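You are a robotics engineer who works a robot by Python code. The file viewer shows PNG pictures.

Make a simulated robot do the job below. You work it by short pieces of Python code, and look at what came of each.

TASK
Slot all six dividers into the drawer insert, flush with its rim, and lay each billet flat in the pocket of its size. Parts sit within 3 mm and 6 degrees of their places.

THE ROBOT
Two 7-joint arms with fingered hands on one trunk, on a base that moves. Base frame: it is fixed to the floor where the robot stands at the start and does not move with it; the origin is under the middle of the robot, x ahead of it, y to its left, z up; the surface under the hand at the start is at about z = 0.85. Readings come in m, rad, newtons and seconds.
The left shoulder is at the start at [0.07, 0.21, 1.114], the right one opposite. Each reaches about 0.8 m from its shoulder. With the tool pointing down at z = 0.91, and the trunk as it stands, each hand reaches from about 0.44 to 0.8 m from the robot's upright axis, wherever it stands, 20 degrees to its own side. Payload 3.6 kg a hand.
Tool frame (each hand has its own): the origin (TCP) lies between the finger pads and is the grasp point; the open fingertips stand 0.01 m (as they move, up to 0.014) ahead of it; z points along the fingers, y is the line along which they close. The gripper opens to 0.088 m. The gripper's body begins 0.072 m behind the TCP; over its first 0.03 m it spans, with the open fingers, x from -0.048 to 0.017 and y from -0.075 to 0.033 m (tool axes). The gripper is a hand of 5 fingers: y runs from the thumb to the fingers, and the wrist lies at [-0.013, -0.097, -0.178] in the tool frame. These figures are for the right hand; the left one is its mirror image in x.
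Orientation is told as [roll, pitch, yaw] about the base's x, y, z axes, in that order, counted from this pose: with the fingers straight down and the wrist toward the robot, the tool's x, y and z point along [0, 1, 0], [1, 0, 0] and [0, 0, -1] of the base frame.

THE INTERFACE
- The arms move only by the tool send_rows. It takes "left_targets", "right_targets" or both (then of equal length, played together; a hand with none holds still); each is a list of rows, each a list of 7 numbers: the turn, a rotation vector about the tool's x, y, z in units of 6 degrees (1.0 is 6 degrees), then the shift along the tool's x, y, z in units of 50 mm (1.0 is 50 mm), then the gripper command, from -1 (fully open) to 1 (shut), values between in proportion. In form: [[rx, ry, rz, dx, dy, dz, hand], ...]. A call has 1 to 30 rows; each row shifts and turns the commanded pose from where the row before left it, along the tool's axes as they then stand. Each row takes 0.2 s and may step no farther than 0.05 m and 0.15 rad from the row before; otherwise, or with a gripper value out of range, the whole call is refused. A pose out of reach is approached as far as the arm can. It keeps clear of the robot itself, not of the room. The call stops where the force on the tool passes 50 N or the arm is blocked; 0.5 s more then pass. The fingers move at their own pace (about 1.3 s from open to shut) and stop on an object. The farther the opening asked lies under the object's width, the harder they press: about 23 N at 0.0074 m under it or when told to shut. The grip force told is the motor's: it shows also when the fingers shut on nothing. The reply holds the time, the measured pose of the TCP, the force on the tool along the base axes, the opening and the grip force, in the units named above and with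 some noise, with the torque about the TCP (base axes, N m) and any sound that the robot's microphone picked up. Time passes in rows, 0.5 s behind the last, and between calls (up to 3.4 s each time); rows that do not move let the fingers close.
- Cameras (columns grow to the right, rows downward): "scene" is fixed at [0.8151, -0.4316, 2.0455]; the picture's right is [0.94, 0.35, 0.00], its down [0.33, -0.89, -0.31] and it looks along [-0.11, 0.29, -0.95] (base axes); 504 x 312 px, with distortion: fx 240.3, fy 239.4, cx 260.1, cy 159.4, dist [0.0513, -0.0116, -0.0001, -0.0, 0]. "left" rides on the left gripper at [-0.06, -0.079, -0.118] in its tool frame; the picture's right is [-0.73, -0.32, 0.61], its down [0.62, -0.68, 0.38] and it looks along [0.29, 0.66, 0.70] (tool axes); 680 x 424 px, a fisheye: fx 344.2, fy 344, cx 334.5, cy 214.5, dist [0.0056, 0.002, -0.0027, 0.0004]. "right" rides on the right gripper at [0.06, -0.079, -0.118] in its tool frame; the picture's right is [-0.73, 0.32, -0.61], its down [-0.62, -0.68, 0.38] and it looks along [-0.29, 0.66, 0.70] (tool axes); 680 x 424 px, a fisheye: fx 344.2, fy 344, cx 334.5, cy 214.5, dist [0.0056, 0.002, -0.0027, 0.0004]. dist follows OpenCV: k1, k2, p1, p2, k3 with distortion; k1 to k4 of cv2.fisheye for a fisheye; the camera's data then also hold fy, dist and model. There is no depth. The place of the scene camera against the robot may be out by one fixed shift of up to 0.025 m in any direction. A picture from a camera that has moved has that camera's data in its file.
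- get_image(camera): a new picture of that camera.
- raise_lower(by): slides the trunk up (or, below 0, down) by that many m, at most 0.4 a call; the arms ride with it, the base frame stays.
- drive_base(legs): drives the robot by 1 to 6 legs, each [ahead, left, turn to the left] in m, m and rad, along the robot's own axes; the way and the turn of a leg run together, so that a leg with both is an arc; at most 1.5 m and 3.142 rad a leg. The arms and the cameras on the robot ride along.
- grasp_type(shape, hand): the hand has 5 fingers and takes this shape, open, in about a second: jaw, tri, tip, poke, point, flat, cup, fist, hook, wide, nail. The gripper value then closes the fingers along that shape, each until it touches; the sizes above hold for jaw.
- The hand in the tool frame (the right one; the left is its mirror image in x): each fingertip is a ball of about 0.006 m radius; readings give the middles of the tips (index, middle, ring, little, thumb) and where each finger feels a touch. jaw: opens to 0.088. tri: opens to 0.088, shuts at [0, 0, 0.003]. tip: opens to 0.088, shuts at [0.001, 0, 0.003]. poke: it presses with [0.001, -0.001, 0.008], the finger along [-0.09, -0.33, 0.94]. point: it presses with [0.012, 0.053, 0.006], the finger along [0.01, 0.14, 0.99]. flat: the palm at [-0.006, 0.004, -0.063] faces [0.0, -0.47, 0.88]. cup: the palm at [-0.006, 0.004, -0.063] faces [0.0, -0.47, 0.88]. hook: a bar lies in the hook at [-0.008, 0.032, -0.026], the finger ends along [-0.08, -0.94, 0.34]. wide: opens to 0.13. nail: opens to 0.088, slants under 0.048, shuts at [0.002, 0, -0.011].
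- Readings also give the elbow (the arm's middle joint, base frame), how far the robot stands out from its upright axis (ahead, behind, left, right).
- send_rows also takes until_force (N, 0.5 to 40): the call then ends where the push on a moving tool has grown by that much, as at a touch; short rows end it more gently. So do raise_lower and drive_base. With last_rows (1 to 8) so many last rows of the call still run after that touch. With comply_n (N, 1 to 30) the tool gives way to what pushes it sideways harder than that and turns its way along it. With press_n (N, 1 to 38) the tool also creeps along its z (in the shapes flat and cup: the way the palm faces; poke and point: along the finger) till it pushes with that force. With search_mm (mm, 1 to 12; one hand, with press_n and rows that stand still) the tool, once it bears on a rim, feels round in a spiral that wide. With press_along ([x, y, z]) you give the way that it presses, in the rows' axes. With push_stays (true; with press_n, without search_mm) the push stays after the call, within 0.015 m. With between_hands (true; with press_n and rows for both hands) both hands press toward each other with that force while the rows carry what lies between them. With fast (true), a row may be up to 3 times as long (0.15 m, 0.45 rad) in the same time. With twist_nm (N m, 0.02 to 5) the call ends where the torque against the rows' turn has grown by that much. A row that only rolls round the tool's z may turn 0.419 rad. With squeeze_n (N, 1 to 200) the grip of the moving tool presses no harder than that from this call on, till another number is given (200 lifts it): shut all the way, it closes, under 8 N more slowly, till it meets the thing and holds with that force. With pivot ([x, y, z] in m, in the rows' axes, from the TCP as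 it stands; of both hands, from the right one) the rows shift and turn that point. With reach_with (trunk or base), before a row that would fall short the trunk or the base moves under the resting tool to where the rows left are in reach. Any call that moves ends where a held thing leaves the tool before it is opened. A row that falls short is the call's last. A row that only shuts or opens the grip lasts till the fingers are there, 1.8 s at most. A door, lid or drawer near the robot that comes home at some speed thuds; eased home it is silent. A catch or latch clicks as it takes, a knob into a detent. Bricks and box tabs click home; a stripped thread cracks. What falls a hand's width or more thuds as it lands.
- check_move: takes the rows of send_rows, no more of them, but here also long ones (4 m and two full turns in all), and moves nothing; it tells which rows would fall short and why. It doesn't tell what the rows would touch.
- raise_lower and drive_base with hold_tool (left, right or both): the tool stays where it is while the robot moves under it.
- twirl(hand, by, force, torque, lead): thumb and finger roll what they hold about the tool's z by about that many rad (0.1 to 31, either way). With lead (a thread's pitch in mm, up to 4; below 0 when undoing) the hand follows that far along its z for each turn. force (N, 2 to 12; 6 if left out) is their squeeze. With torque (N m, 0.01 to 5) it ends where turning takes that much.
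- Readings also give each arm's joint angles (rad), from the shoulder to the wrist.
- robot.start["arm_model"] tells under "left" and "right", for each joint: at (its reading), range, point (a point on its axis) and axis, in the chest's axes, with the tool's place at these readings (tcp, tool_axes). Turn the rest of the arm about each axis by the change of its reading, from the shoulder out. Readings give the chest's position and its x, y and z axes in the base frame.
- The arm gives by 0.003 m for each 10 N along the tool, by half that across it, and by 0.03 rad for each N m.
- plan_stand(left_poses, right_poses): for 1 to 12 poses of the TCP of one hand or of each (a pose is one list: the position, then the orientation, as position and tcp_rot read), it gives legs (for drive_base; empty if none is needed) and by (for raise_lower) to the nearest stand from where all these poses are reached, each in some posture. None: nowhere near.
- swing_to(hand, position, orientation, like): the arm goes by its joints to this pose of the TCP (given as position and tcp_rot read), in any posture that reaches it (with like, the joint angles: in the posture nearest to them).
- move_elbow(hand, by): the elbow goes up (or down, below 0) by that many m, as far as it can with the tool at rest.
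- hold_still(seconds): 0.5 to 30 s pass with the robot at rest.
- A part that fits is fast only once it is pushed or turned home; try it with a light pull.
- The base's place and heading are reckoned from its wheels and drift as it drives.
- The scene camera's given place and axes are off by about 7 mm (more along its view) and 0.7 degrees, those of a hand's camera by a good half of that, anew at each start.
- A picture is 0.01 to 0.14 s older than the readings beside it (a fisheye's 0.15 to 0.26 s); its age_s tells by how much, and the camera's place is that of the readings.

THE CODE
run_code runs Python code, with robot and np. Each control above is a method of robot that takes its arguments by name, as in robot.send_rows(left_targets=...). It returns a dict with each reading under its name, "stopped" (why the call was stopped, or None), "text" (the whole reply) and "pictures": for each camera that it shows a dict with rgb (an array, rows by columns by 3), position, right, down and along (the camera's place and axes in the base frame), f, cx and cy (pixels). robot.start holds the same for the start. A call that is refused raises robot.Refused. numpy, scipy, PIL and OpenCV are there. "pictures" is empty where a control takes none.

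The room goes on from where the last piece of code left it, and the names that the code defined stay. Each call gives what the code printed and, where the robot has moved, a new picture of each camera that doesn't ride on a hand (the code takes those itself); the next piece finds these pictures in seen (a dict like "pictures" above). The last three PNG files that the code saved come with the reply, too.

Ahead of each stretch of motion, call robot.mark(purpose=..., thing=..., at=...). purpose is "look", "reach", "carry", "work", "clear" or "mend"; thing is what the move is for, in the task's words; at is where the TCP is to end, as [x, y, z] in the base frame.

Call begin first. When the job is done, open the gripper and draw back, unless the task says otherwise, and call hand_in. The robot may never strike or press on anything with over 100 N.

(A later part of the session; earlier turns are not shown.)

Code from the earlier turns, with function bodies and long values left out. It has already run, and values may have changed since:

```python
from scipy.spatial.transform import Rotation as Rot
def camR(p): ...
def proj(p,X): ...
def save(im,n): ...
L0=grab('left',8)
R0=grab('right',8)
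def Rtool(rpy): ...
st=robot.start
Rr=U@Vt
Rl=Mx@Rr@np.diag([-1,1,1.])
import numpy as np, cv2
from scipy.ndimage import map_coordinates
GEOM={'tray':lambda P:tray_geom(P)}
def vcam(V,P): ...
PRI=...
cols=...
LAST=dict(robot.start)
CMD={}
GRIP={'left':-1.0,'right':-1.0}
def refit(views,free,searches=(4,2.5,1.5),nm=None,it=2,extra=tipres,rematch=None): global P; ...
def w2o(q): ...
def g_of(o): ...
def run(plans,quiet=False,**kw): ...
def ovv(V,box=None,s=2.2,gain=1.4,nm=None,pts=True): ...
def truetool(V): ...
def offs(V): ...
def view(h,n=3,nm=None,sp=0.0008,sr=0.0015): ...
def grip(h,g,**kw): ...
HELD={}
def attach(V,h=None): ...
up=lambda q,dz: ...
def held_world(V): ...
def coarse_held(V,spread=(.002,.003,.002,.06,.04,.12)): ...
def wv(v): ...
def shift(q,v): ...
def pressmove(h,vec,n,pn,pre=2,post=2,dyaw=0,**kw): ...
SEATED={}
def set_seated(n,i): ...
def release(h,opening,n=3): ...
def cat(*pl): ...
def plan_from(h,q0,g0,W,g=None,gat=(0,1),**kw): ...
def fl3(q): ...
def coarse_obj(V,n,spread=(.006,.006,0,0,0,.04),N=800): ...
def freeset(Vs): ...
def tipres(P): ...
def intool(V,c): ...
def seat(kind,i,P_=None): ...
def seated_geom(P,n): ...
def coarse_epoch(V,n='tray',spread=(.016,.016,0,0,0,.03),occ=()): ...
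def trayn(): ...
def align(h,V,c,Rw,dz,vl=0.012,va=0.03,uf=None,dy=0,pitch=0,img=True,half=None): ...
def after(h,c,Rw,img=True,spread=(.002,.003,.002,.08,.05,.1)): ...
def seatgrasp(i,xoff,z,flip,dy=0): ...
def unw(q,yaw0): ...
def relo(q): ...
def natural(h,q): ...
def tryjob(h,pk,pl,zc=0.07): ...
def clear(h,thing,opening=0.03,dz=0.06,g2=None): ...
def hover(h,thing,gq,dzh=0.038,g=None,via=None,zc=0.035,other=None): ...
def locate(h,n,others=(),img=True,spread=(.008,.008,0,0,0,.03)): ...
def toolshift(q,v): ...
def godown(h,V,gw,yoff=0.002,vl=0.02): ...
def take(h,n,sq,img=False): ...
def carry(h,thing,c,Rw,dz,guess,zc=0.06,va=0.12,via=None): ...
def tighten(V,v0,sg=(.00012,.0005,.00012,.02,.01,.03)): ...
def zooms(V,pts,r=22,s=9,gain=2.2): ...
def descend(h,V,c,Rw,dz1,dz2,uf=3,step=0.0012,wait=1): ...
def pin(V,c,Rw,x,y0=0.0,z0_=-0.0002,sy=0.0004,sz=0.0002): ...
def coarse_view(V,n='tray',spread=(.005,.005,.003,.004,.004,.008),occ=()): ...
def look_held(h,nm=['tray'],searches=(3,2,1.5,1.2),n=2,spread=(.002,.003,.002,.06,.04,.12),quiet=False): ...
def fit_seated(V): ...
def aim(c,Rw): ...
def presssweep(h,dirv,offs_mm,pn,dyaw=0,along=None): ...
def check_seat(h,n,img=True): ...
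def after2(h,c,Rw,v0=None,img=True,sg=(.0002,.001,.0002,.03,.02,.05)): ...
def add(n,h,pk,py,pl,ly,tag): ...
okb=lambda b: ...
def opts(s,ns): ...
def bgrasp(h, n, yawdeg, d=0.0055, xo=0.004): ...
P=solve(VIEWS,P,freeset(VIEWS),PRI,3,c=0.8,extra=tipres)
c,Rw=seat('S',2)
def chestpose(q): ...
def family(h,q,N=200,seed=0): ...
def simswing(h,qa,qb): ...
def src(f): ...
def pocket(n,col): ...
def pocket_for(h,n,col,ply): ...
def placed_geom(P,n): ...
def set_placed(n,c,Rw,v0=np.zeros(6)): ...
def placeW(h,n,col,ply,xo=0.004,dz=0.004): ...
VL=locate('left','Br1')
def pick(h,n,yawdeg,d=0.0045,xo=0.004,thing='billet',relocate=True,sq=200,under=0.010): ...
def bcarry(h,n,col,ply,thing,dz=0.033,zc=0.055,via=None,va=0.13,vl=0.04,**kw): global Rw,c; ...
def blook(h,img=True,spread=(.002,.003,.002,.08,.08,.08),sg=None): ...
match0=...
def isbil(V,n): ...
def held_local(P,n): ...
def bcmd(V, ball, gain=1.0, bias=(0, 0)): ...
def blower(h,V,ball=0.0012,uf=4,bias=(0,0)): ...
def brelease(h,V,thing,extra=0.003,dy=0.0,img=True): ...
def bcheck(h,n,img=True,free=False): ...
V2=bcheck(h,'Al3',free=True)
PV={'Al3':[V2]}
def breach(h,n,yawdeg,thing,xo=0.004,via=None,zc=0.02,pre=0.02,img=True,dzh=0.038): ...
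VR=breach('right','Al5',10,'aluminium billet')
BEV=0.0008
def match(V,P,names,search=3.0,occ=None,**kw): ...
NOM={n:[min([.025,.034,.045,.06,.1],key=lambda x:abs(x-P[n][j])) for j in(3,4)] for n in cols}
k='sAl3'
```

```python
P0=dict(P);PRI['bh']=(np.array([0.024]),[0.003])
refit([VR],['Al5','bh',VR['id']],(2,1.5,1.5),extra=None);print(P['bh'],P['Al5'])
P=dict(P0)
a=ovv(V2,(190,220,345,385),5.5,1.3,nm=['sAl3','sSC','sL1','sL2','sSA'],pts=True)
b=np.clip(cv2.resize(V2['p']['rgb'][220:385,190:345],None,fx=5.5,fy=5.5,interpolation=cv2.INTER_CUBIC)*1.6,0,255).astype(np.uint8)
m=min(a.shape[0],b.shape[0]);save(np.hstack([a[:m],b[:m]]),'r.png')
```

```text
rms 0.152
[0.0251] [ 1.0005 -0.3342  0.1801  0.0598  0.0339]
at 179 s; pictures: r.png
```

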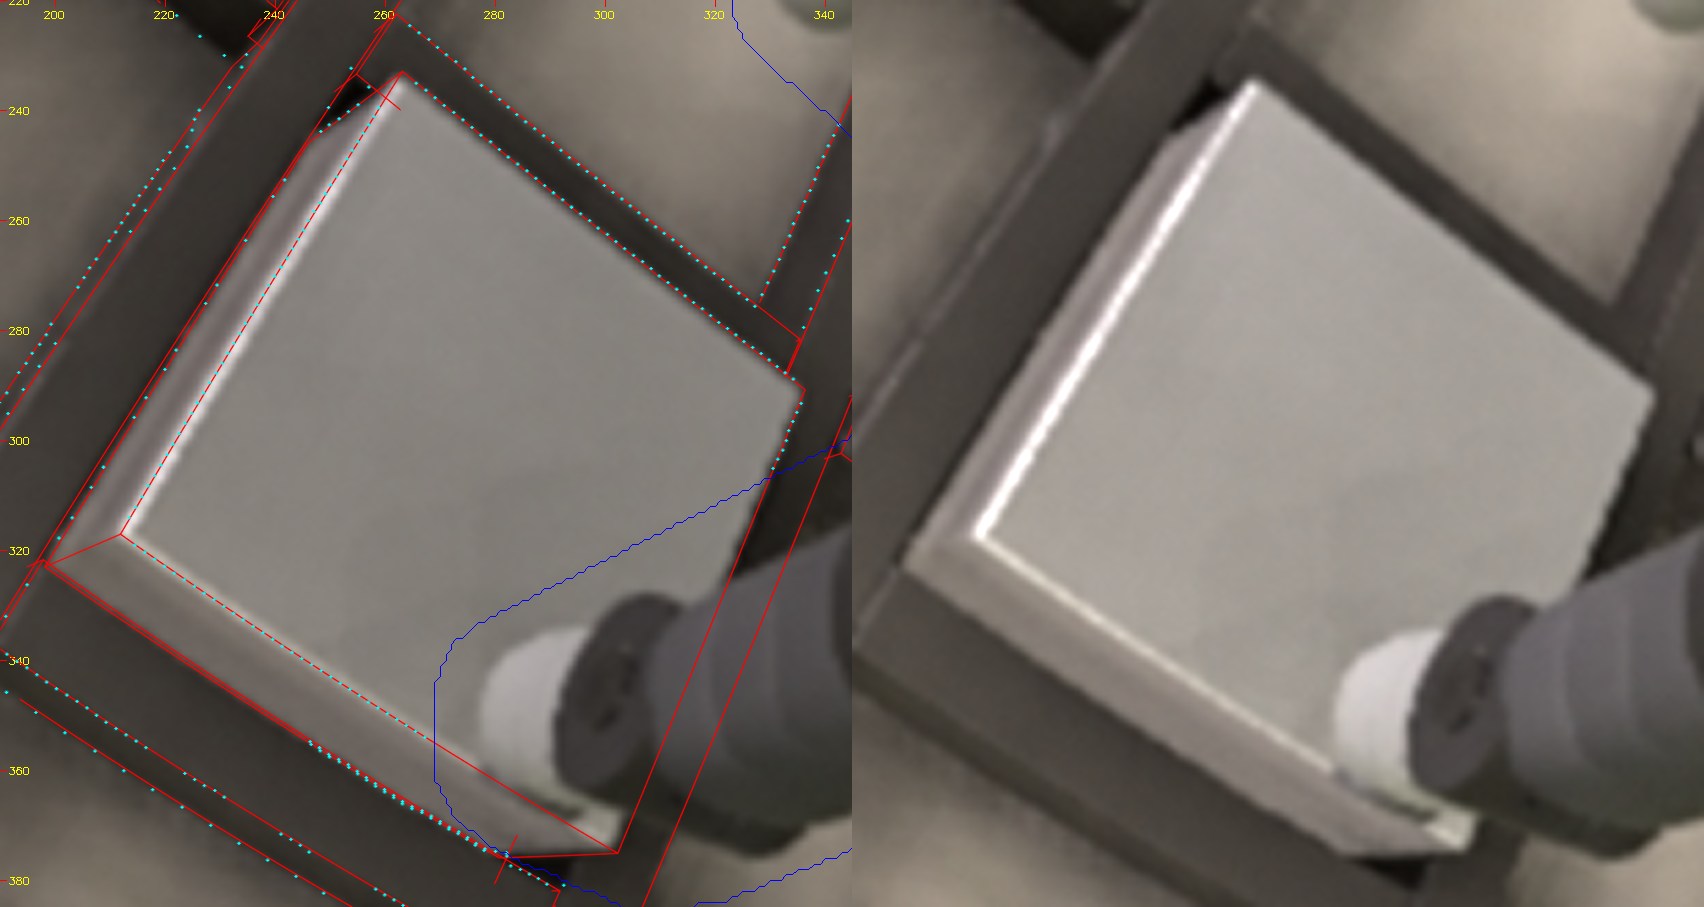

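```python
P['bh']=np.array([0.025])
if 'match1' not in globals(): match1=match
def match(V,P,names,search=3.0,occ=None,**kw):
    match1(V,P,names,search,occ,**kw)
    geo=V.get('geom',GEOM)
    for n in list(V['m']):
        if isbil(V,n) and (n[0]=='s' or n=='held'):
            E,bx=geo[n](P);cb,Rb,db=bx[0]
            if n[0]=='s' or (cb[2]<P['z0'][0]+0.017 and 'tray' in names):
                M=V['m'][n];zz=((E.mean(1)-cb)@Rb[:,2])[M[:,0].astype(int)];V['m'][n]=M[zz>0.002]
                if not len(V['m'][n]): del V['m'][n]
k='sAl3';P[k][2:5]=0;P[k][:2]=[0.001,-0.0007];PRI[k]=(P[k]*[1,1,0,0,0,1],[.003,.003,.003,.04,.04,.05]);refit([V2],[V2['id'],k],(2,1.5,1.2),extra=None);print((P[k]*1000).round(1))
PRI[k]=(P[k]*[1,1,0,0,0,1],[.003,.003,.0001,.001,.001,.05]);refit([V2],[V2['id'],k],(2,1.5,1.2),extra=None);print((P[k]*1000).round(1))
```

```text
rms 0.244
[ 0.2 -0.6  1.6  4.5  9.9  8.2]
rms 0.269
[ 1.2 -1.   0.1 -0.  -0.5  9.4]
at 179 s; pictures: none, as the robot has not moved
```

```python
def bpick(h,n,yawdeg,thing,d=0.005,xo=0.004,under=0.012,V=None):
    V=V or locate(h,n,img=False);gw,w=bgrasp(h,n,yawdeg,d,xo)
    robot.mark(purpose='reach',thing=thing,at=fl3(w2o(gw)))
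    r=godown(h,V,gw,yoff=0.0)
    if r['stopped']: return False
    V=take(h,n,200);v=HELD[h]['v']
    if abs(v[1])>0.005 or abs(v[2]-(0.0275-d))>0.0022 or abs(v[0]+xo*(1 if h=='right' else -1))>0.0035: print('OFF',v);return False
    r=grip(h,g_of(max(w-under,0)),squeeze_n=200)
    V=look_held(h,[],spread=(.001,.003,.001,.02,.02,.05));HELD[h]['v'][[1,5]]=P[V['hold']][[1,5]]
    return abs(r[h+'_opening']-(w-0.006))<0.0045 and r[h+'_finger_force']>8
def placeW(h,n,col,ply,xo=0.004,dz=0.004):
    c,R=pocket(n,col);return toolshift(np.r_[c+[0,0,0.0225+dz],0,0,np.radians(ply)],[xo*(1 if h=='right' else -1),0,0])
h='right'
ok=bpick(h,'Al5',10,'aluminium billet',xo=-0.001);print(ok)
if ok:
    r=bcarry(h,'Al5',1,37,'aluminium billet',dz=0.038,zc=0.06)
    if r: V=blook(h)
```

```text
Traceback (most recent call last):
  File "code53", line 20, in locate
    V=view(h,2,[n]+list(others));V['occ']=[k for k in names if k!=n and k not in others and k[0]!='s' and k!='tray']
  File "code25", line 3, in view
    V=mkview(grab(h,n),h,EP,handmask(h),nm);V['cmd']=CMD[h].copy();V['tips']=LAST[h+'_fingertips'];V['meas']=meas(h);return addvid(V,sp,sr)
                            ~~~~~~~~^^^
  File "code22", line 5, in handmask
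    tips=np.array(LAST[h+'_fingertips'] if tips is None else tips);q=toolcam(h,P['cam_'+h]);uv=proj(q,tips);r=0.0075/np.linalg.norm(tips-q['position'],axis=1)*344
                                                                     ~~~~~~~^^^^^^^^^^^^^^^
  File "code7", line 22, in toolcam
    q=dict(R0); q['position']=NOM[h][0]; q['right'],q['down'],q['along']=NOM[h][1].T
                              ~~~^^^
KeyError: 'right'
at 179 s; pictures: none, as the robot has not moved
```

```python
BDIM=dict(NOM)
import linecache
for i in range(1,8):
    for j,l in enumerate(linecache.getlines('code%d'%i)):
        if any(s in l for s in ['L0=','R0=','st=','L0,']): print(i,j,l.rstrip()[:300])
print(st is robot.start, type(L0),type(R0), L0['position'],R0['position'],st['left_position'])
Rl_=Rtool(st['left_tcp_rot']).T@camR(L0); Rr_=Rtool(st['right_tcp_rot']).T@camR(R0)
Mx=np.diag([-1,1,1.]);Rr2=Mx@Rl_@np.diag([-1,1,1.]); U_,S_,Vt=np.linalg.svd(Rr_+Rr2); Rr_=U_@Vt; Rl_=Mx@Rr_@np.diag([-1,1,1.])
NOM={'right':(np.array([0.06,-0.079,-0.118]),Rr_),'left':(np.array([-0.06,-0.079,-0.118]),Rl_)}
print(Rr_.T.round(4), np.abs(Rr_-Rr).max(), np.abs(Rl_-Rl).max())
print((offs(VR)*1000).round(1),'was [-0.4 -0.2 -0.3 -6.5 1.3 7.]');print((offs(VL)*1000).round(1),'was [-0.5 -0.4 -0.6 5.3 -2.5 -2.6]')
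```

```text
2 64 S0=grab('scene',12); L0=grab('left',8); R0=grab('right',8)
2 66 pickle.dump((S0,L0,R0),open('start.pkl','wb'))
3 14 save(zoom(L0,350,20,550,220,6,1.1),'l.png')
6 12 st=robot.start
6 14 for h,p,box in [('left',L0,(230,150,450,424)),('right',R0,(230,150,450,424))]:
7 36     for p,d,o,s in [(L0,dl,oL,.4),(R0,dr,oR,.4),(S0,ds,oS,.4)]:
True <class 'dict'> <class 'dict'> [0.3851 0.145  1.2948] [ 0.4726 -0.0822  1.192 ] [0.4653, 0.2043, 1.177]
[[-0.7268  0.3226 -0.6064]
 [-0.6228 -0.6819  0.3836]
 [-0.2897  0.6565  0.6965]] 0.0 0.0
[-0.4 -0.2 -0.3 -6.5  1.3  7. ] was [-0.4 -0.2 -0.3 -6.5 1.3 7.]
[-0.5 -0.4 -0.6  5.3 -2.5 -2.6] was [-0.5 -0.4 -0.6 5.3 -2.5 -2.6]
at 179 s; pictures: none, as the robot has not moved
```

```python
h='right'
ok=bpick(h,'Al5',10,'aluminium billet',xo=-0.001);print(ok)
if ok:
    r=bcarry(h,'Al5',1,37,'aluminium billet',dz=0.038,zc=0.06)
    if r: V=blook(h)
```

```text
rms 0.166
Al5 coarse [-1.2  0.4 -2.5] [ 1.0002 -0.334   0.1804  0.0597  0.0338] true-cmd [-0.4 -0.2 -0.3 -6.5  1.3  7. ]
t=180.6 stop: None | pos [1.0003, -0.3479, 0.8738] rot [0.005, -0.005, 0.161] F [0.1, 0.7, 0.3] M [-0.01, 0.02, 0.06] open 0.08 grip 0.0
    right joints allow a turn about the tool's z of : [1.396, -0.524]
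    meas-cmd mm/mrad [ 0.8  1.   0.4 -1.5 -3.7  3.4]
rms 0.158
in tool [ 0.5 -0.3 23.6]
t=182.1 stop: None | pos [1.0005, -0.3477, 0.8737] rot [0.005, -0.005, 0.161] F [-0.3, 0.0, -1.0] M [-0.01, 0.0, -0.02] open 0.05 grip 15.2
    left_mean force : [-0.21, 0.25, 0.14]
    right_mean force : [0.1, 0.08, 0.07]
    right_touch : [[0.005, 0.0306, 0.0031], [-0.0091, 0.0309, 0.0031], None, None, [0.0001, -0.0281, 0.0034]]
    right joints allow a turn about the tool's z of : [1.396, -0.524]
    meas-cmd mm/mrad [ 1.   1.2  0.3 -1.5 -3.7  3.4]
rms 0.104
held [-0.1  2.  23.8  1.4 -1.7 -4.9] true-cmd [ 1.   0.2  0.  -1.6 -3.9  3.3]
True
17 every row is in reach
t=187.1 stop: None | pos [0.7408, 0.0627, 0.9146] rot [0.002, -0.003, 0.626] F [0.3, -0.2, -1.6] M [-0.02, 0.02, -0.02] open 0.0518 grip 16.8
    right_touch : [[0.0044, 0.0304, 0.0028], [-0.0091, 0.0305, 0.0025], None, None, [0.0002, -0.029, 0.0038]]
    right joints allow a turn about the tool's z of : [1.745, -2.094]
    meas-cmd mm/mrad [-0.5  2.4 -2.  -2.8  1.9 -0.2]
rms 0.225
held [ 0.1  0.9 23.5 15.3  5.  -3.4] true-cmd [-0.2  0.2 -1.7 -1.7  0.4 -5. ] npts 138
rel mm [-1.22 -0.19 36.49] rot mrad [ 8.1 10.7 -6.4] worst corner xy [1.33 0.38] corner z [36.7 36.9 36.  36.3] balls over rim [35.6 34.9 39.  48.5 35.2]
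at 187 s; pictures: scene, r.png
```

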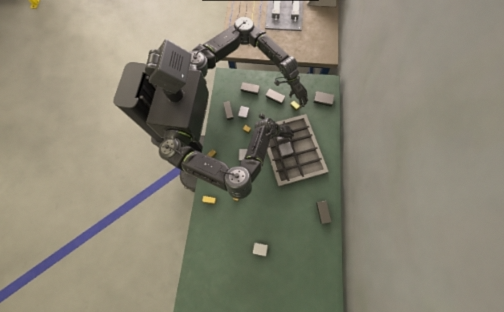

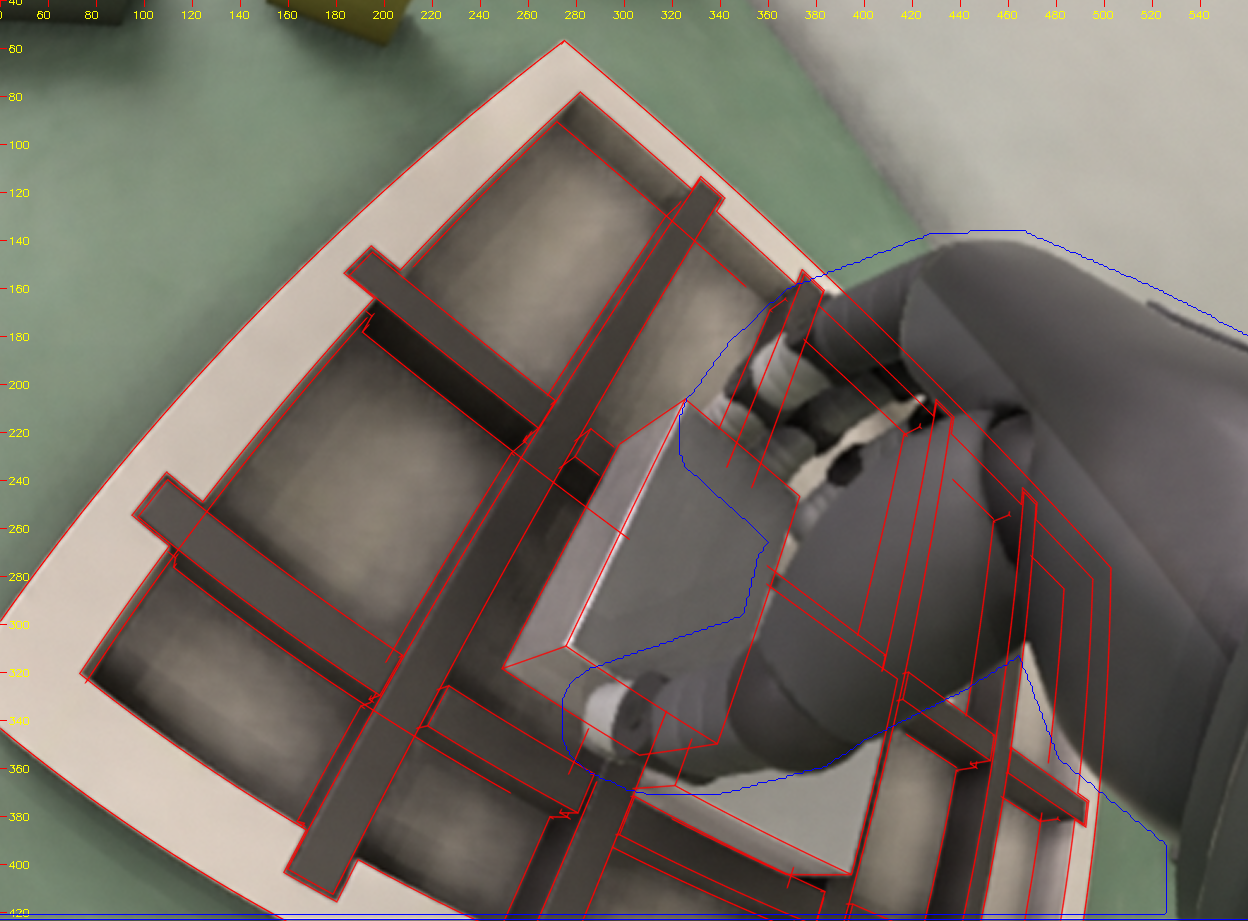

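```python
def brelease(h,V,thing,extra=0.003,dy=0.0,img=True,lift=0.05):
    n=HELD[h]['n'];w=abs(HELD[h]['Rn'][1,0])*P[n][3]+abs(HELD[h]['Rn'][1,1])*P[n][4]
    q=toolshift(CMD[h],[0,dy,0]);g1=g_of(w+extra);g0=g_of(LAST[h+'_opening']-0.001)
    robot.mark(purpose='clear',thing=thing,at=fl3(up(q,lift)))
    Q=np.array([CMD[h],(CMD[h]+q)/2,q,q,q,up(q,0.005),up(q,0.014),up(q,lift*0.7),up(q,lift),up(q,lift)]);G=np.array([g0,(g0+g1)/2]+[g1]*8)
    r=run({h:(Q,G)});HELD.pop(h)
    d,rv=V['rel'];set_placed(n,c,Rw,[d[0],d[1],0,0,0,rv[2]])
    V2=bcheck(h,n,img);PV.setdefault(n,[]).append(V2);return V2
def cmerr(V):
    cw,Rh=held_world(V);return (Rw.T@(cw+Rh@[0,0,0.008]-c))[:2]
def bplace(h,V,thing,ball=0.001,tol=0.0013,bias=(0,0),**kw):
    r=blower(h,V,ball,bias=bias);V=blook(h,spread=(.001,.002,.001,.02,.02,.04),sg=[.0007,.002,.0007,.02,.02,.05]);e=cmerr(V)-bias
    if r['stopped'] or np.linalg.norm(e)>tol or abs(V['rel'][1][2])>0.03 or V['rel'][0][2]>0.0062: print('NOT released',e*1000);return V
    return brelease(h,V,thing,**kw)
V=bplace(h,V,'aluminium billet')
```

```text
t=189.0 stop: None | pos [0.7424, 0.0614, 0.8803] rot [0.004, -0.002, 0.633] F [0.4, -0.4, -1.1] M [0.03, 0.0, 0.01] open 0.0533 grip 16.7
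    right_touch : [[0.0046, 0.0315, 0.0027], [-0.0101, 0.0311, 0.0041], None, None, [0.0002, -0.0291, 0.0031]]
    right joints allow a turn about the tool's z of : [1.745, -0.524]
    meas-cmd mm/mrad [ 0.3  0.2 -2.4 -0.8  2.9  0.4]
rms 0.264
held [  0.1   1.2  24.3  12.5  17.1 -11.7] true-cmd [ 0.7  0.1 -0.5 -2.   2.4 -2.7] npts 78
rel mm [ 0.92 -0.58  2.94] rot mrad [19.9 10.  10.5] worst corner xy [1.09 0.9 ] corner z [2.9 3.6 2.3 3. ] balls over rim [ 2.2  2.1  6.3 15.7  2.6]
t=191.6 stop: None | pos [0.7413, 0.0635, 0.9305] rot [0.004, -0.004, 0.633] F [0.5, 0.1, -0.4] M [0.0, 0.0, 0.03] open 0.0633 grip 0.0
    right joints allow a turn about the tool's z of : [1.745, -1.92]
    meas-cmd mm/mrad [-0.8  2.3 -2.2 -0.8  0.9  0.4]
rms 0.223
rms 0.225
sAl5 [ 0.5 -1.2  0.3 -1.6 -3.7  7.5] npts 125 tips [[0.0051, 0.0376, 0.0029], [-0.0093, 0.0374, 0.0032], [-0.0245, 0.0373, -0.0005], [-0.0363, 0.037, -0.0109], [-0.0007, -0.0382, 0.0032]]
at 192 s; pictures: scene, r.png, l.png
```

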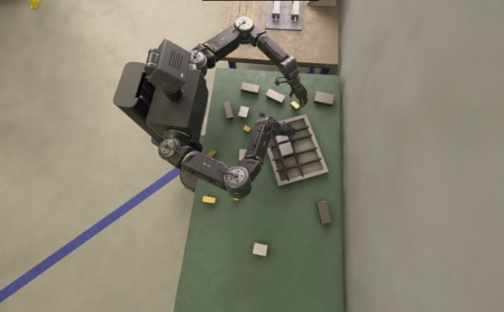

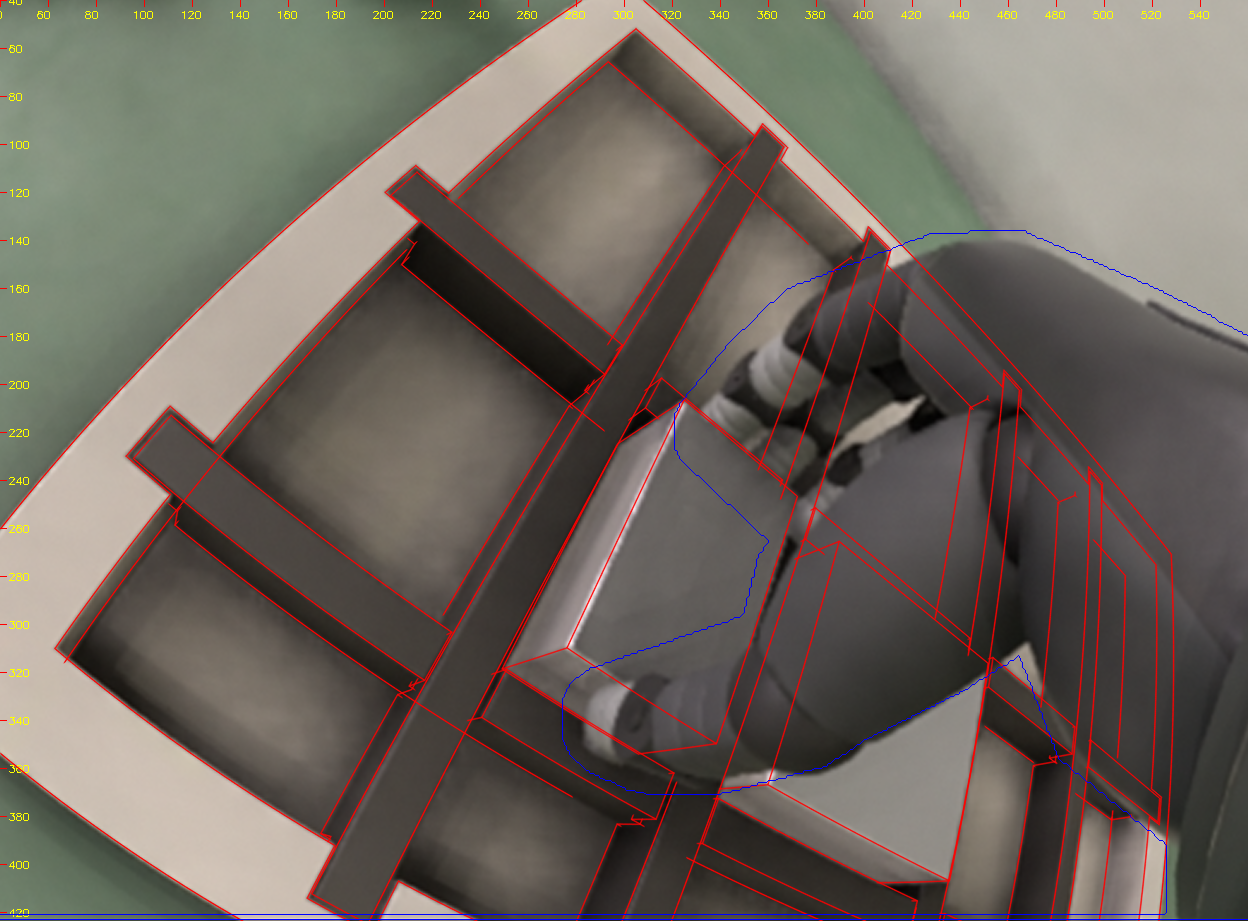

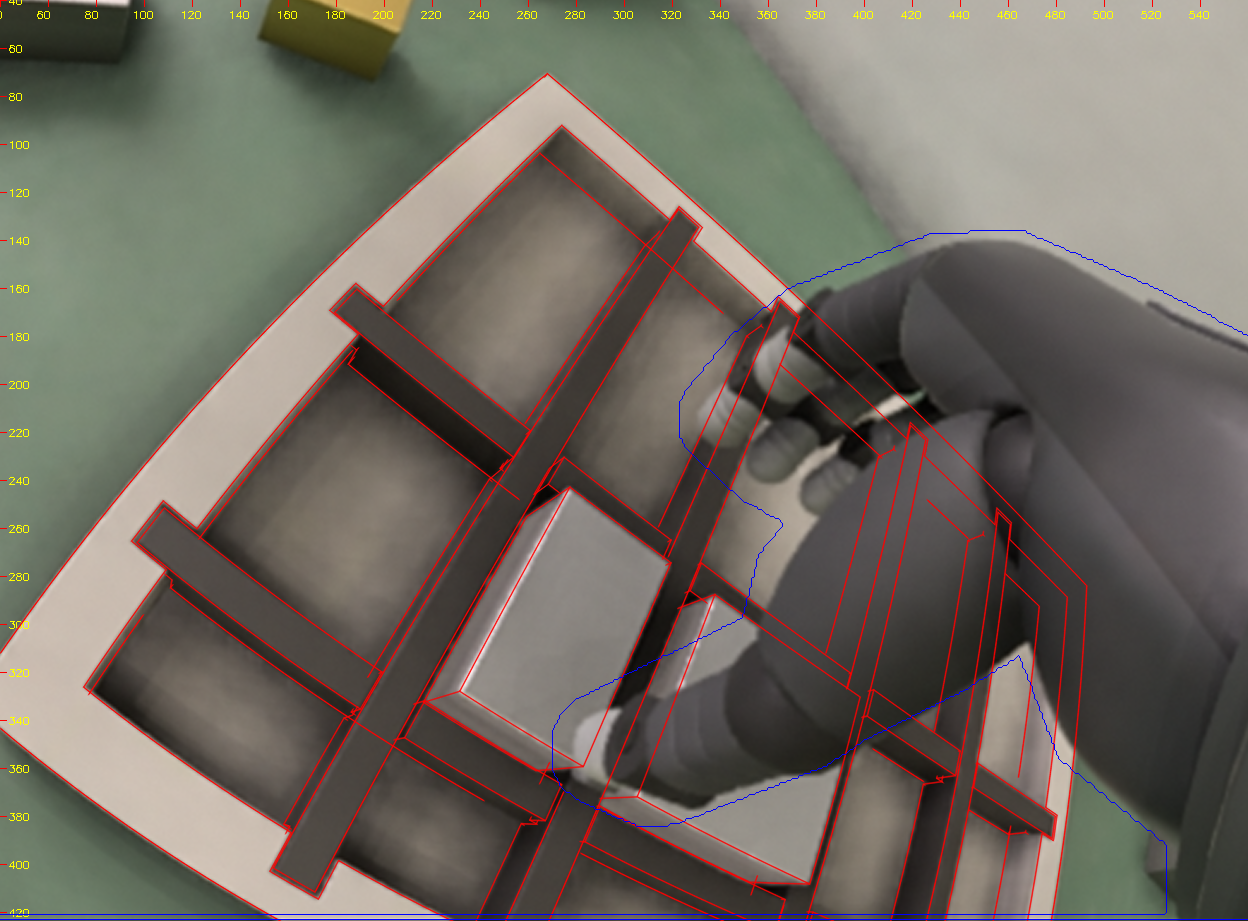

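```python
VR=breach('right','Al4',11,'aluminium billet')
```

```text
16 every row is in reach
t=196.0 stop: None | pos [0.824, -0.4834, 0.9122] rot [-0.007, 0.0, 0.176] F [0.3, -0.3, -0.1] M [0.0, -0.02, -0.01] open 0.0791 grip 0.0
    right joints allow a turn about the tool's z of : [1.047, -1.222]
    meas-cmd mm/mrad [ 2.6  1.4  0.6 -7.   0.   2.5]
rms 0.155
Al4 coarse [-0.1  1.7 -1.3] [ 0.8262 -0.4757  0.1875  0.0596  0.0447] true-cmd [ 1.7  0.6 -0.5 -7.8 -0.2  2.3]
npts 175 top in tool [-2.4 -0.9 36.5]
at 196 s; pictures: scene, r.png
```

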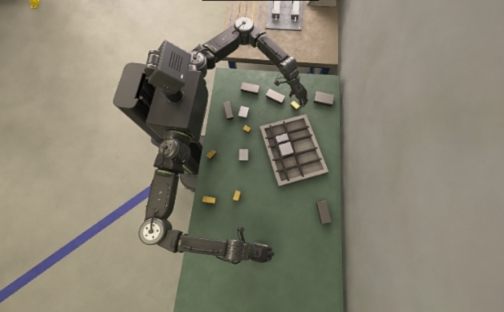

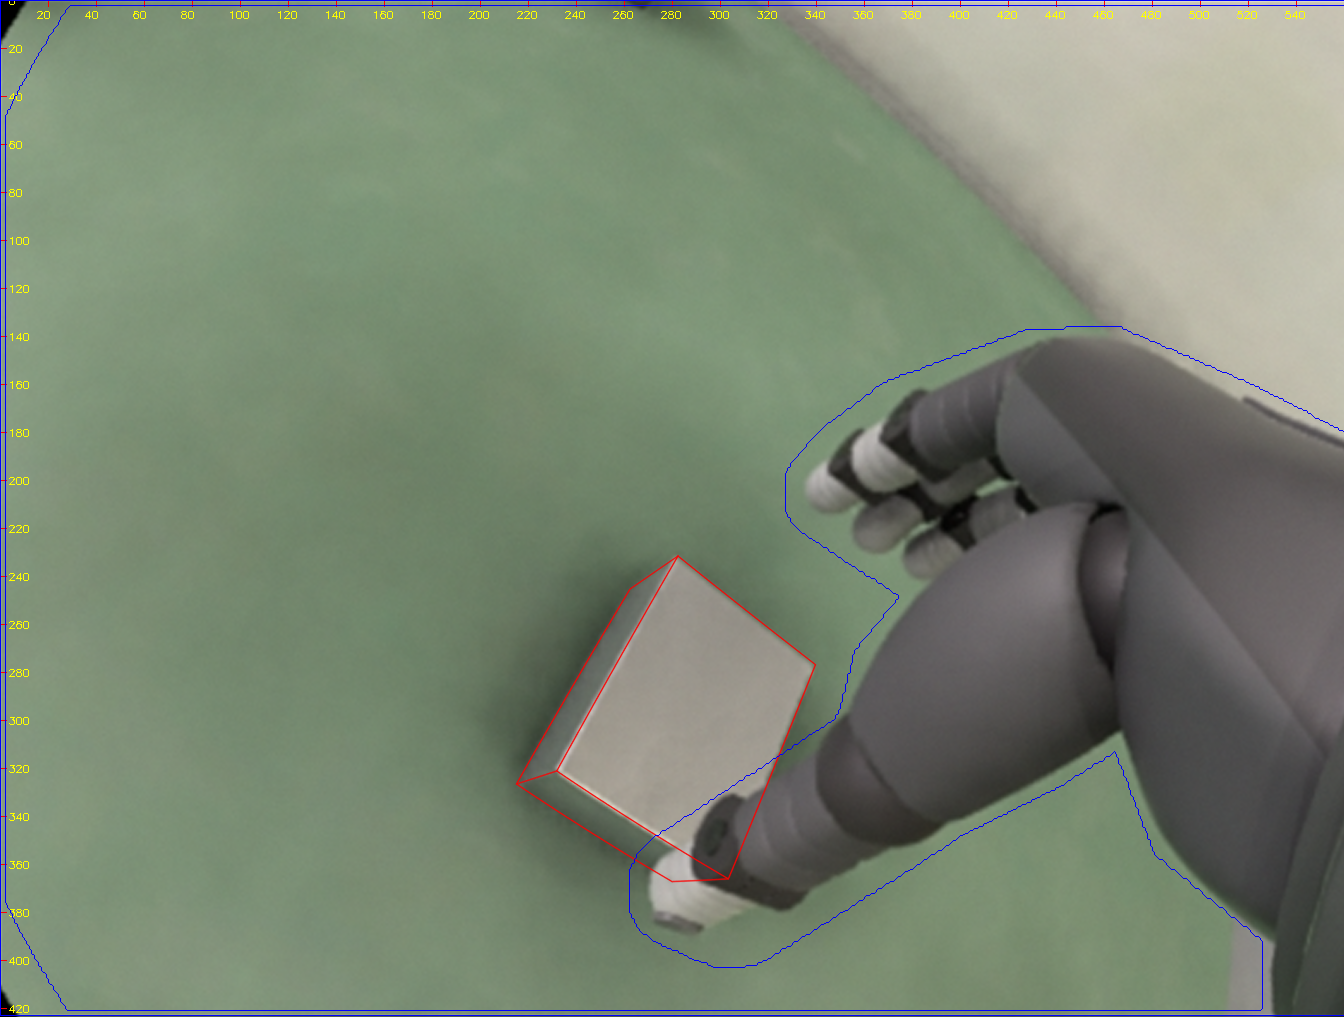

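```python
for n in cols: P[n][3:5]=BDIM[n];PRI[n]=(P[n].copy(),[.01,.01,.1,1e-5,1e-5])
def blower(h,V,ball=0.0012,uf=4,bias=(0,0),gain=None):
    e=np.linalg.norm(cmerr(V)-bias);gain=gain or max(0.6,1-0.0006/max(e,1e-6))
    tg=bcmd(V,ball,gain,bias=bias);dz=V['rel'][0][2];drop=V['ball'].min()-ball
    mid=tg.copy();mid[2]=V['cmd'][2]-np.clip(dz-0.0215,0.002,max(drop-0.002,0.002))
    n=max(2,int(np.ceil((mid[2]-tg[2])/0.005)));Q=np.vstack([(CMD[h]*0.3+mid*0.7)[None],mid[None],np.linspace(mid,tg,n+1)[1:],tg[None]]);Q[0,2]=(CMD[h][2]+mid[2])/2
    return run({h:(Q,np.full(len(Q),GRIP[h]))},until_force=uf)
ok=bpick(h,'Al4',11,'aluminium billet',xo=0.0045);print(ok)
if ok:
    r=bcarry(h,'Al4',4,37,'aluminium billet',dz=0.035,zc=0.055)
    if r: V=blook(h)
```

```text
rms 0.23
Al4 coarse [-0.6  0.1  1.7] [ 0.8264 -0.4757  0.1896  0.06    0.045 ] true-cmd [ 1.7  0.6 -0.5 -7.8 -0.2  2.3]
t=197.3 stop: None | pos [0.8208, -0.4827, 0.8741] rot [0.004, 0.005, 0.177] F [0.0, -0.3, 0.2] M [0.02, -0.01, 0.02] open 0.0791 grip 0.0
    right joints allow a turn about the tool's z of : [1.222, -1.222]
    meas-cmd mm/mrad [ 0.3  0.5  0.5 -3.8  4.8  5.4]
rms 0.17
in tool [-5.   0.5 23.6]
t=198.8 stop: None | pos [0.821, -0.4826, 0.8739] rot [0.004, 0.005, 0.177] F [-0.5, 0.2, 0.3] M [-0.02, 0.04, 0.03] open 0.0524 grip 17.9
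    left_mean force : [-0.01, -0.05, -0.11]
    right_mean force : [0.13, -0.05, -0.13]
    right_touch : [[0.005, 0.0296, 0.0035], [-0.009, 0.0289, 0.0027], [-0.0235, 0.0298, -0.0007], None, [0.0012, -0.0301, 0.0031]]
    right joints allow a turn about the tool's z of : [1.222, -1.222]
    meas-cmd mm/mrad [ 0.5  0.6  0.3 -3.8  4.8  5.4]
rms 0.122
held [-5.2  0.3 23.3  1.6 -2.  23. ] true-cmd [ 1.7  0.3 -0.2 -4.   1.9  7.5]
True
14 every row is in reach
t=203.0 stop: None | pos [0.8533, -0.0897, 0.9139] rot [0.005, -0.001, 0.655] F [0.6, -0.6, -1.2] M [0.01, 0.02, 0.01] open 0.0533 grip 15.8
    right_touch : [[0.0048, 0.0294, 0.0023], [-0.0089, 0.0297, 0.0032], [-0.0219, 0.0293, 0.0005], None, [0.0004, -0.0303, 0.003]]
    right joints allow a turn about the tool's z of : [1.92, -1.396]
    meas-cmd mm/mrad [ 0.3 -0.   0.3  0.6 -1.7  1. ]
rms 0.301
held [-5.  -0.1 24.   2.5 23.2 15.2] true-cmd [ 0.7 -0.6 -0.6 -0.4 -4.3 -2.2] npts 129
rel mm [-0.12 -0.95 34.02] rot mrad [27.3 -0.7  5.6] worst corner xy [0.24 1.12] corner z [33.4 34.6 33.4 34.7] balls over rim [33.8 33.2 36.  46.2 32.9]
at 203 s; pictures: scene, r.png
```

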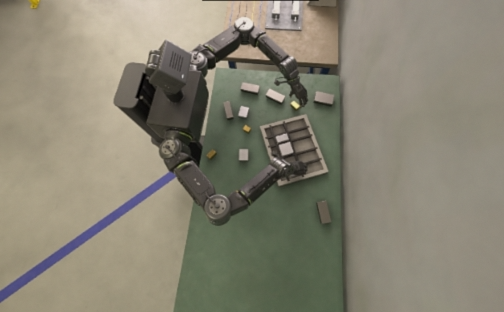

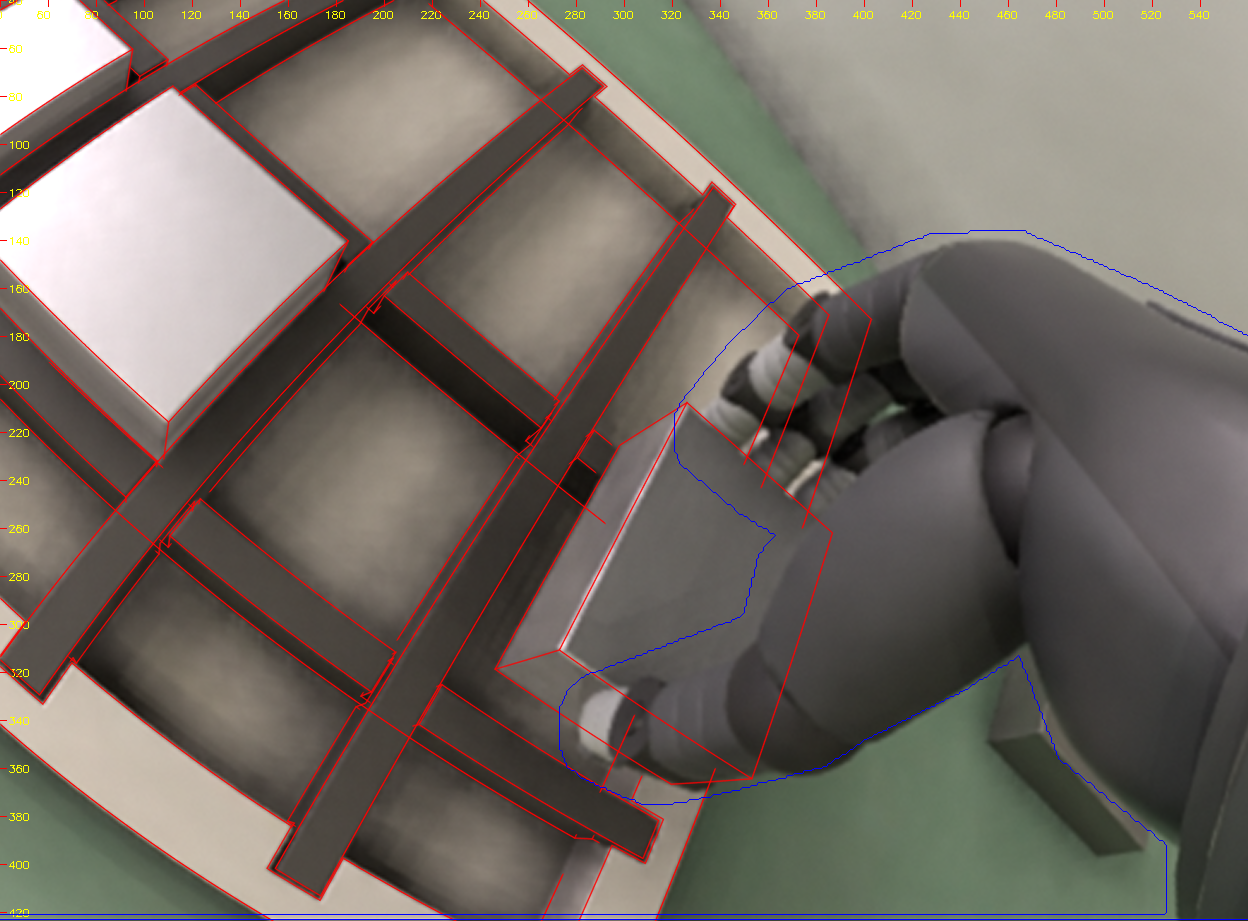

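```python
def jointfit(Vs,ns,free=True,div=False):
    ks=['s'+n for n in ns]
    for k in ks: PRI[k]=(P[k]*[1,1,0,0,0,1],[.003,.003,.003,.03,.03,.05] if free else [.003,.003,.0003,.003,.003,.05])
    dk=[k for k in trayn()[1:] if k[1:] in SEATED] if div else []
    for k in dk: PRI[k]=(P[k]*[1,1,0,0,0,0]+[0,0,-0.0002,0,0,0],[.0005,.0005,.001,.02,.005,.003])
    refit(Vs,[v['id'] for v in Vs]+ks+dk,(2,1.5,1.2),extra=None)
    for k in ks+dk: print(k,(P[k]*1000).round(1),[len(v['m'].get(k,[])) for v in Vs])
Vh=V
jointfit([PV['Al3'][0],PV['Al5'][0],Vh],['Al3','Al5'],div=True)
V=blook(h,img=False)
V=bplace(h,V,'aluminium billet')
```

```text
rms 0.193
sAl3 [ 0.8 -0.9  0.6 -0.9  2.   8. ] [131, 70, 219]
sAl5 [ 0.3 -1.4  0.5 -4.8  2.7  7.3] [0, 124, 120]
sL1 [  0.4  -0.2  -1.3 -17.9  -4.4  -0.4] [270, 188, 281]
sL2 [ 0.3 -0.3  0.1 -4.  -1.1  1.3] [231, 197, 214]
sSC [ 0.2 -0.6 -0.3 -5.4 -1.7  0.4] [134, 68, 152]
sSB [ -0.2   0.2  -0.3 -10.8  -2.   -0.5] [230, 185, 98]
sSD [-0.3 -0.5 -0.2  7.2  0.7  1.4] [58, 88, 202]
sSA [-0.1  0.4 -0.3 -1.9 -0.3 -0.3] [55, 21, 233]
rms 0.198
held [-5.1  0.  24.3  2.2 24.1 14.9] true-cmd [ 0.7 -0.4 -0.5 -1.  -3.7 -1.4] npts 131
rel mm [ 0.07 -0.92 33.9 ] rot mrad [27.5 -0.4  6.7] worst corner xy [0.23 1.13] corner z [33.3 34.5 33.3 34.5] balls over rim [33.9 33.4 36.1 46.4 33.1]
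t=204.8 stop: None | pos [0.8524, -0.088, 0.8823] rot [0.005, -0.001, 0.655] F [0.0, 0.8, -1.4] M [0.03, 0.05, -0.01] open 0.0534 grip 16.9
    right_touch : [[0.005, 0.0301, 0.0025], [-0.0086, 0.0301, 0.003], [-0.0224, 0.0288, -0.0002], None, [-0.0006, -0.0294, 0.0029]]
    right joints allow a turn about the tool's z of : [1.92, -1.571]
    meas-cmd mm/mrad [-0.2  1.2  0.8  0.6 -1.7  5. ]
rms 0.213
held [ -6.1   1.5  23.8 -28.4  -9.1  -4. ] true-cmd [ 0.  -0.2 -0.1 -0.5 -3.6  2.9] npts 69
rel mm [ 1.1  -0.68  2.67] rot mrad [ -4.9 -31.3  25.7] worst corner xy [1.7  1.46] corner z [1.9 1.6 3.7 3.5] balls over rim [ 2.2  1.6  4.4 14.6  1.4]
t=207.4 stop: None | pos [0.8516, -0.0886, 0.9296] rot [0.004, -0.001, 0.655] F [0.0, 0.2, -0.3] M [0.01, 0.05, 0.02] open 0.0636 grip 0.1
    right joints allow a turn about the tool's z of : [1.92, -1.396]
    meas-cmd mm/mrad [-1.   0.6 -1.9 -0.4 -1.7  5. ]
rms 0.222
rms 0.206
sAl4 [-1.1  0.1  0.1  0.5 -1.6 10.2] npts 114 tips [[0.0044, 0.0363, 0.0043], [-0.0088, 0.0381, 0.0038], [-0.0229, 0.0389, 0.0003], [-0.035, 0.0375, -0.0113], [0.0008, -0.0374, 0.0033]]
at 207 s; pictures: scene, r.png, l.png
```

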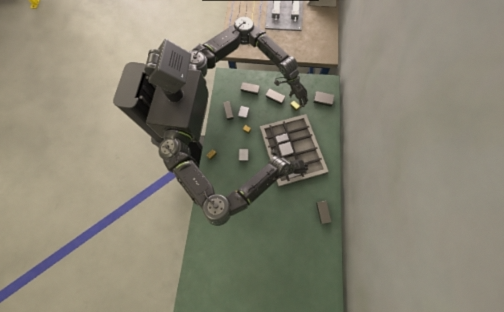

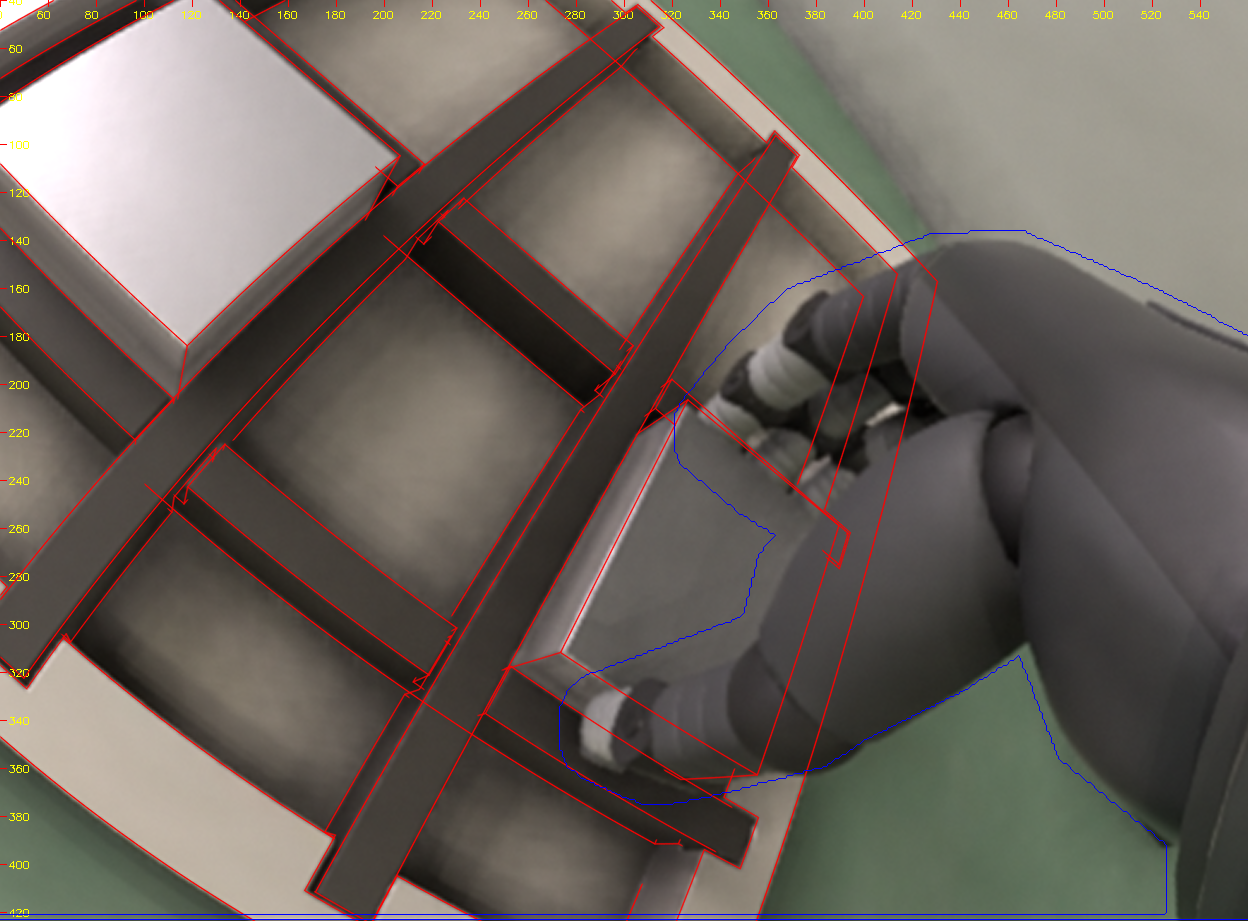

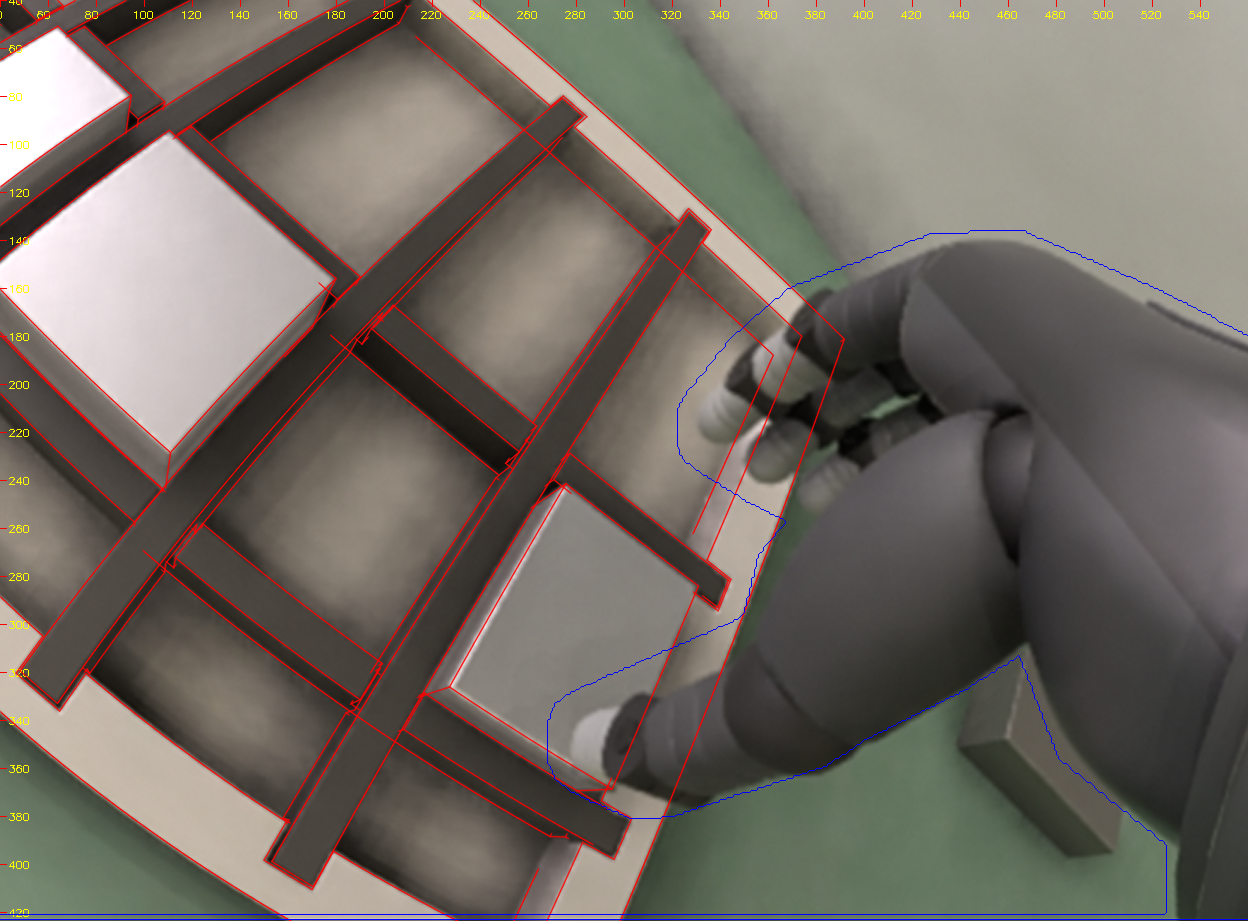

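```python
P['sL1'][[2,4]]=[-0.0005,0];P['sL1'][3]=-0.005
def blook(h,img=True,spread=(.002,.003,.002,.08,.08,.08),sg=None,keep=False):
    n=HELD[h]['n'];V=view(h,3,trayn(),0.003,0.006);attach(V)
    if not keep: coarse_held(V,spread)
    coarse_view(V,occ=['held'])
    if keep: PRI[V['hold']]=(P[V['hold']].copy(),sg or [.0002,.0005,.0002,.006,.006,.015])
    else:
        v0=V['H']['v'].copy();v0[3:5]=0;PRI[V['hold']]=(v0,sg or [.001,.002,.0008,.04,.06,.05])
    refit([V],[V['id'],V['hold']],(3,2,1.5,1.2),extra=None);HELD[h]['v']=P[V['hold']].copy()
    cw,Rh=held_world(V);L,W=P[n][3:5];d=Rw.T@(cw-c);rv=Rot.from_matrix(Rw.T@Rh).as_rotvec()
    cs=np.array([Rw.T@(cw+Rh@[sx*L/2,sy*W/2,0]-c)-[sx*L/2,sy*W/2,0] for sx in(-1,1) for sy in(-1,1)])
    tt=truetool(V);tips=np.array(V['tips'])@Rtool(tt[3:]).T+tt[:3];zr=P['z0'][0]+P['traydim'][3]
    V['rel']=(d,rv);V['ball']=(tips[:,2]-0.006-zr)
    print('held',(P[V['hold']]*1000).round(1),'true-cmd',(offs(V)*1000).round(1),'npts',len(V['m'].get('held',[])))
    print('rel mm',(d*1000).round(2),'rot mrad',(rv*1000).round(1),'worst corner xy',(np.abs(cs[:,:2]).max(0)*1000).round(2),'corner z',(cs[:,2]*1000).round(1),'balls over rim',(V['ball']*1000).round(1))
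    if img: save(ovv(V,(40,40,560,424) if h=='right' else (120,40,640,424),2.0,1.3,pts=False),'r.png')
    return V
def bplace(h,V,thing,ball=0.001,tol=0.0014,bias=(0,0),**kw):
    r=blower(h,V,ball,bias=bias);V=blook(h,keep=True);e=cmerr(V)-bias
    if r['stopped'] or np.linalg.norm(e)>tol or abs(V['rel'][1][2])>0.03 or V['rel'][0][2]>0.0062: print('NOT released',e*1000);return V
    return brelease(h,V,thing,**kw)
VR=breach('right','Al2',111,'aluminium billet')
```

```text
12 every row is in reach
t=210.2 stop: None | pos [0.5817, -0.0949, 0.9107] rot [0.001, 0.006, 1.917] F [0.4, -0.9, -0.4] M [-0.01, -0.01, 0.01] open 0.0798 grip 0.1
    right joints allow a turn about the tool's z of : [0.175, -3.142]
    meas-cmd mm/mrad [-1.2 -0.9 -0.9  1.   6.   0.4]
rms 0.383
Al2 coarse [-1.6 -1.2  8.6] [ 0.582  -0.0869 -1.2052  0.06    0.045 ] true-cmd [-1.5 -1.3 -1.7 -0.8  5.5 -0.1]
npts 138 top in tool [-3.4 -0.2 35.3]
at 210 s; pictures: scene, r.png
```

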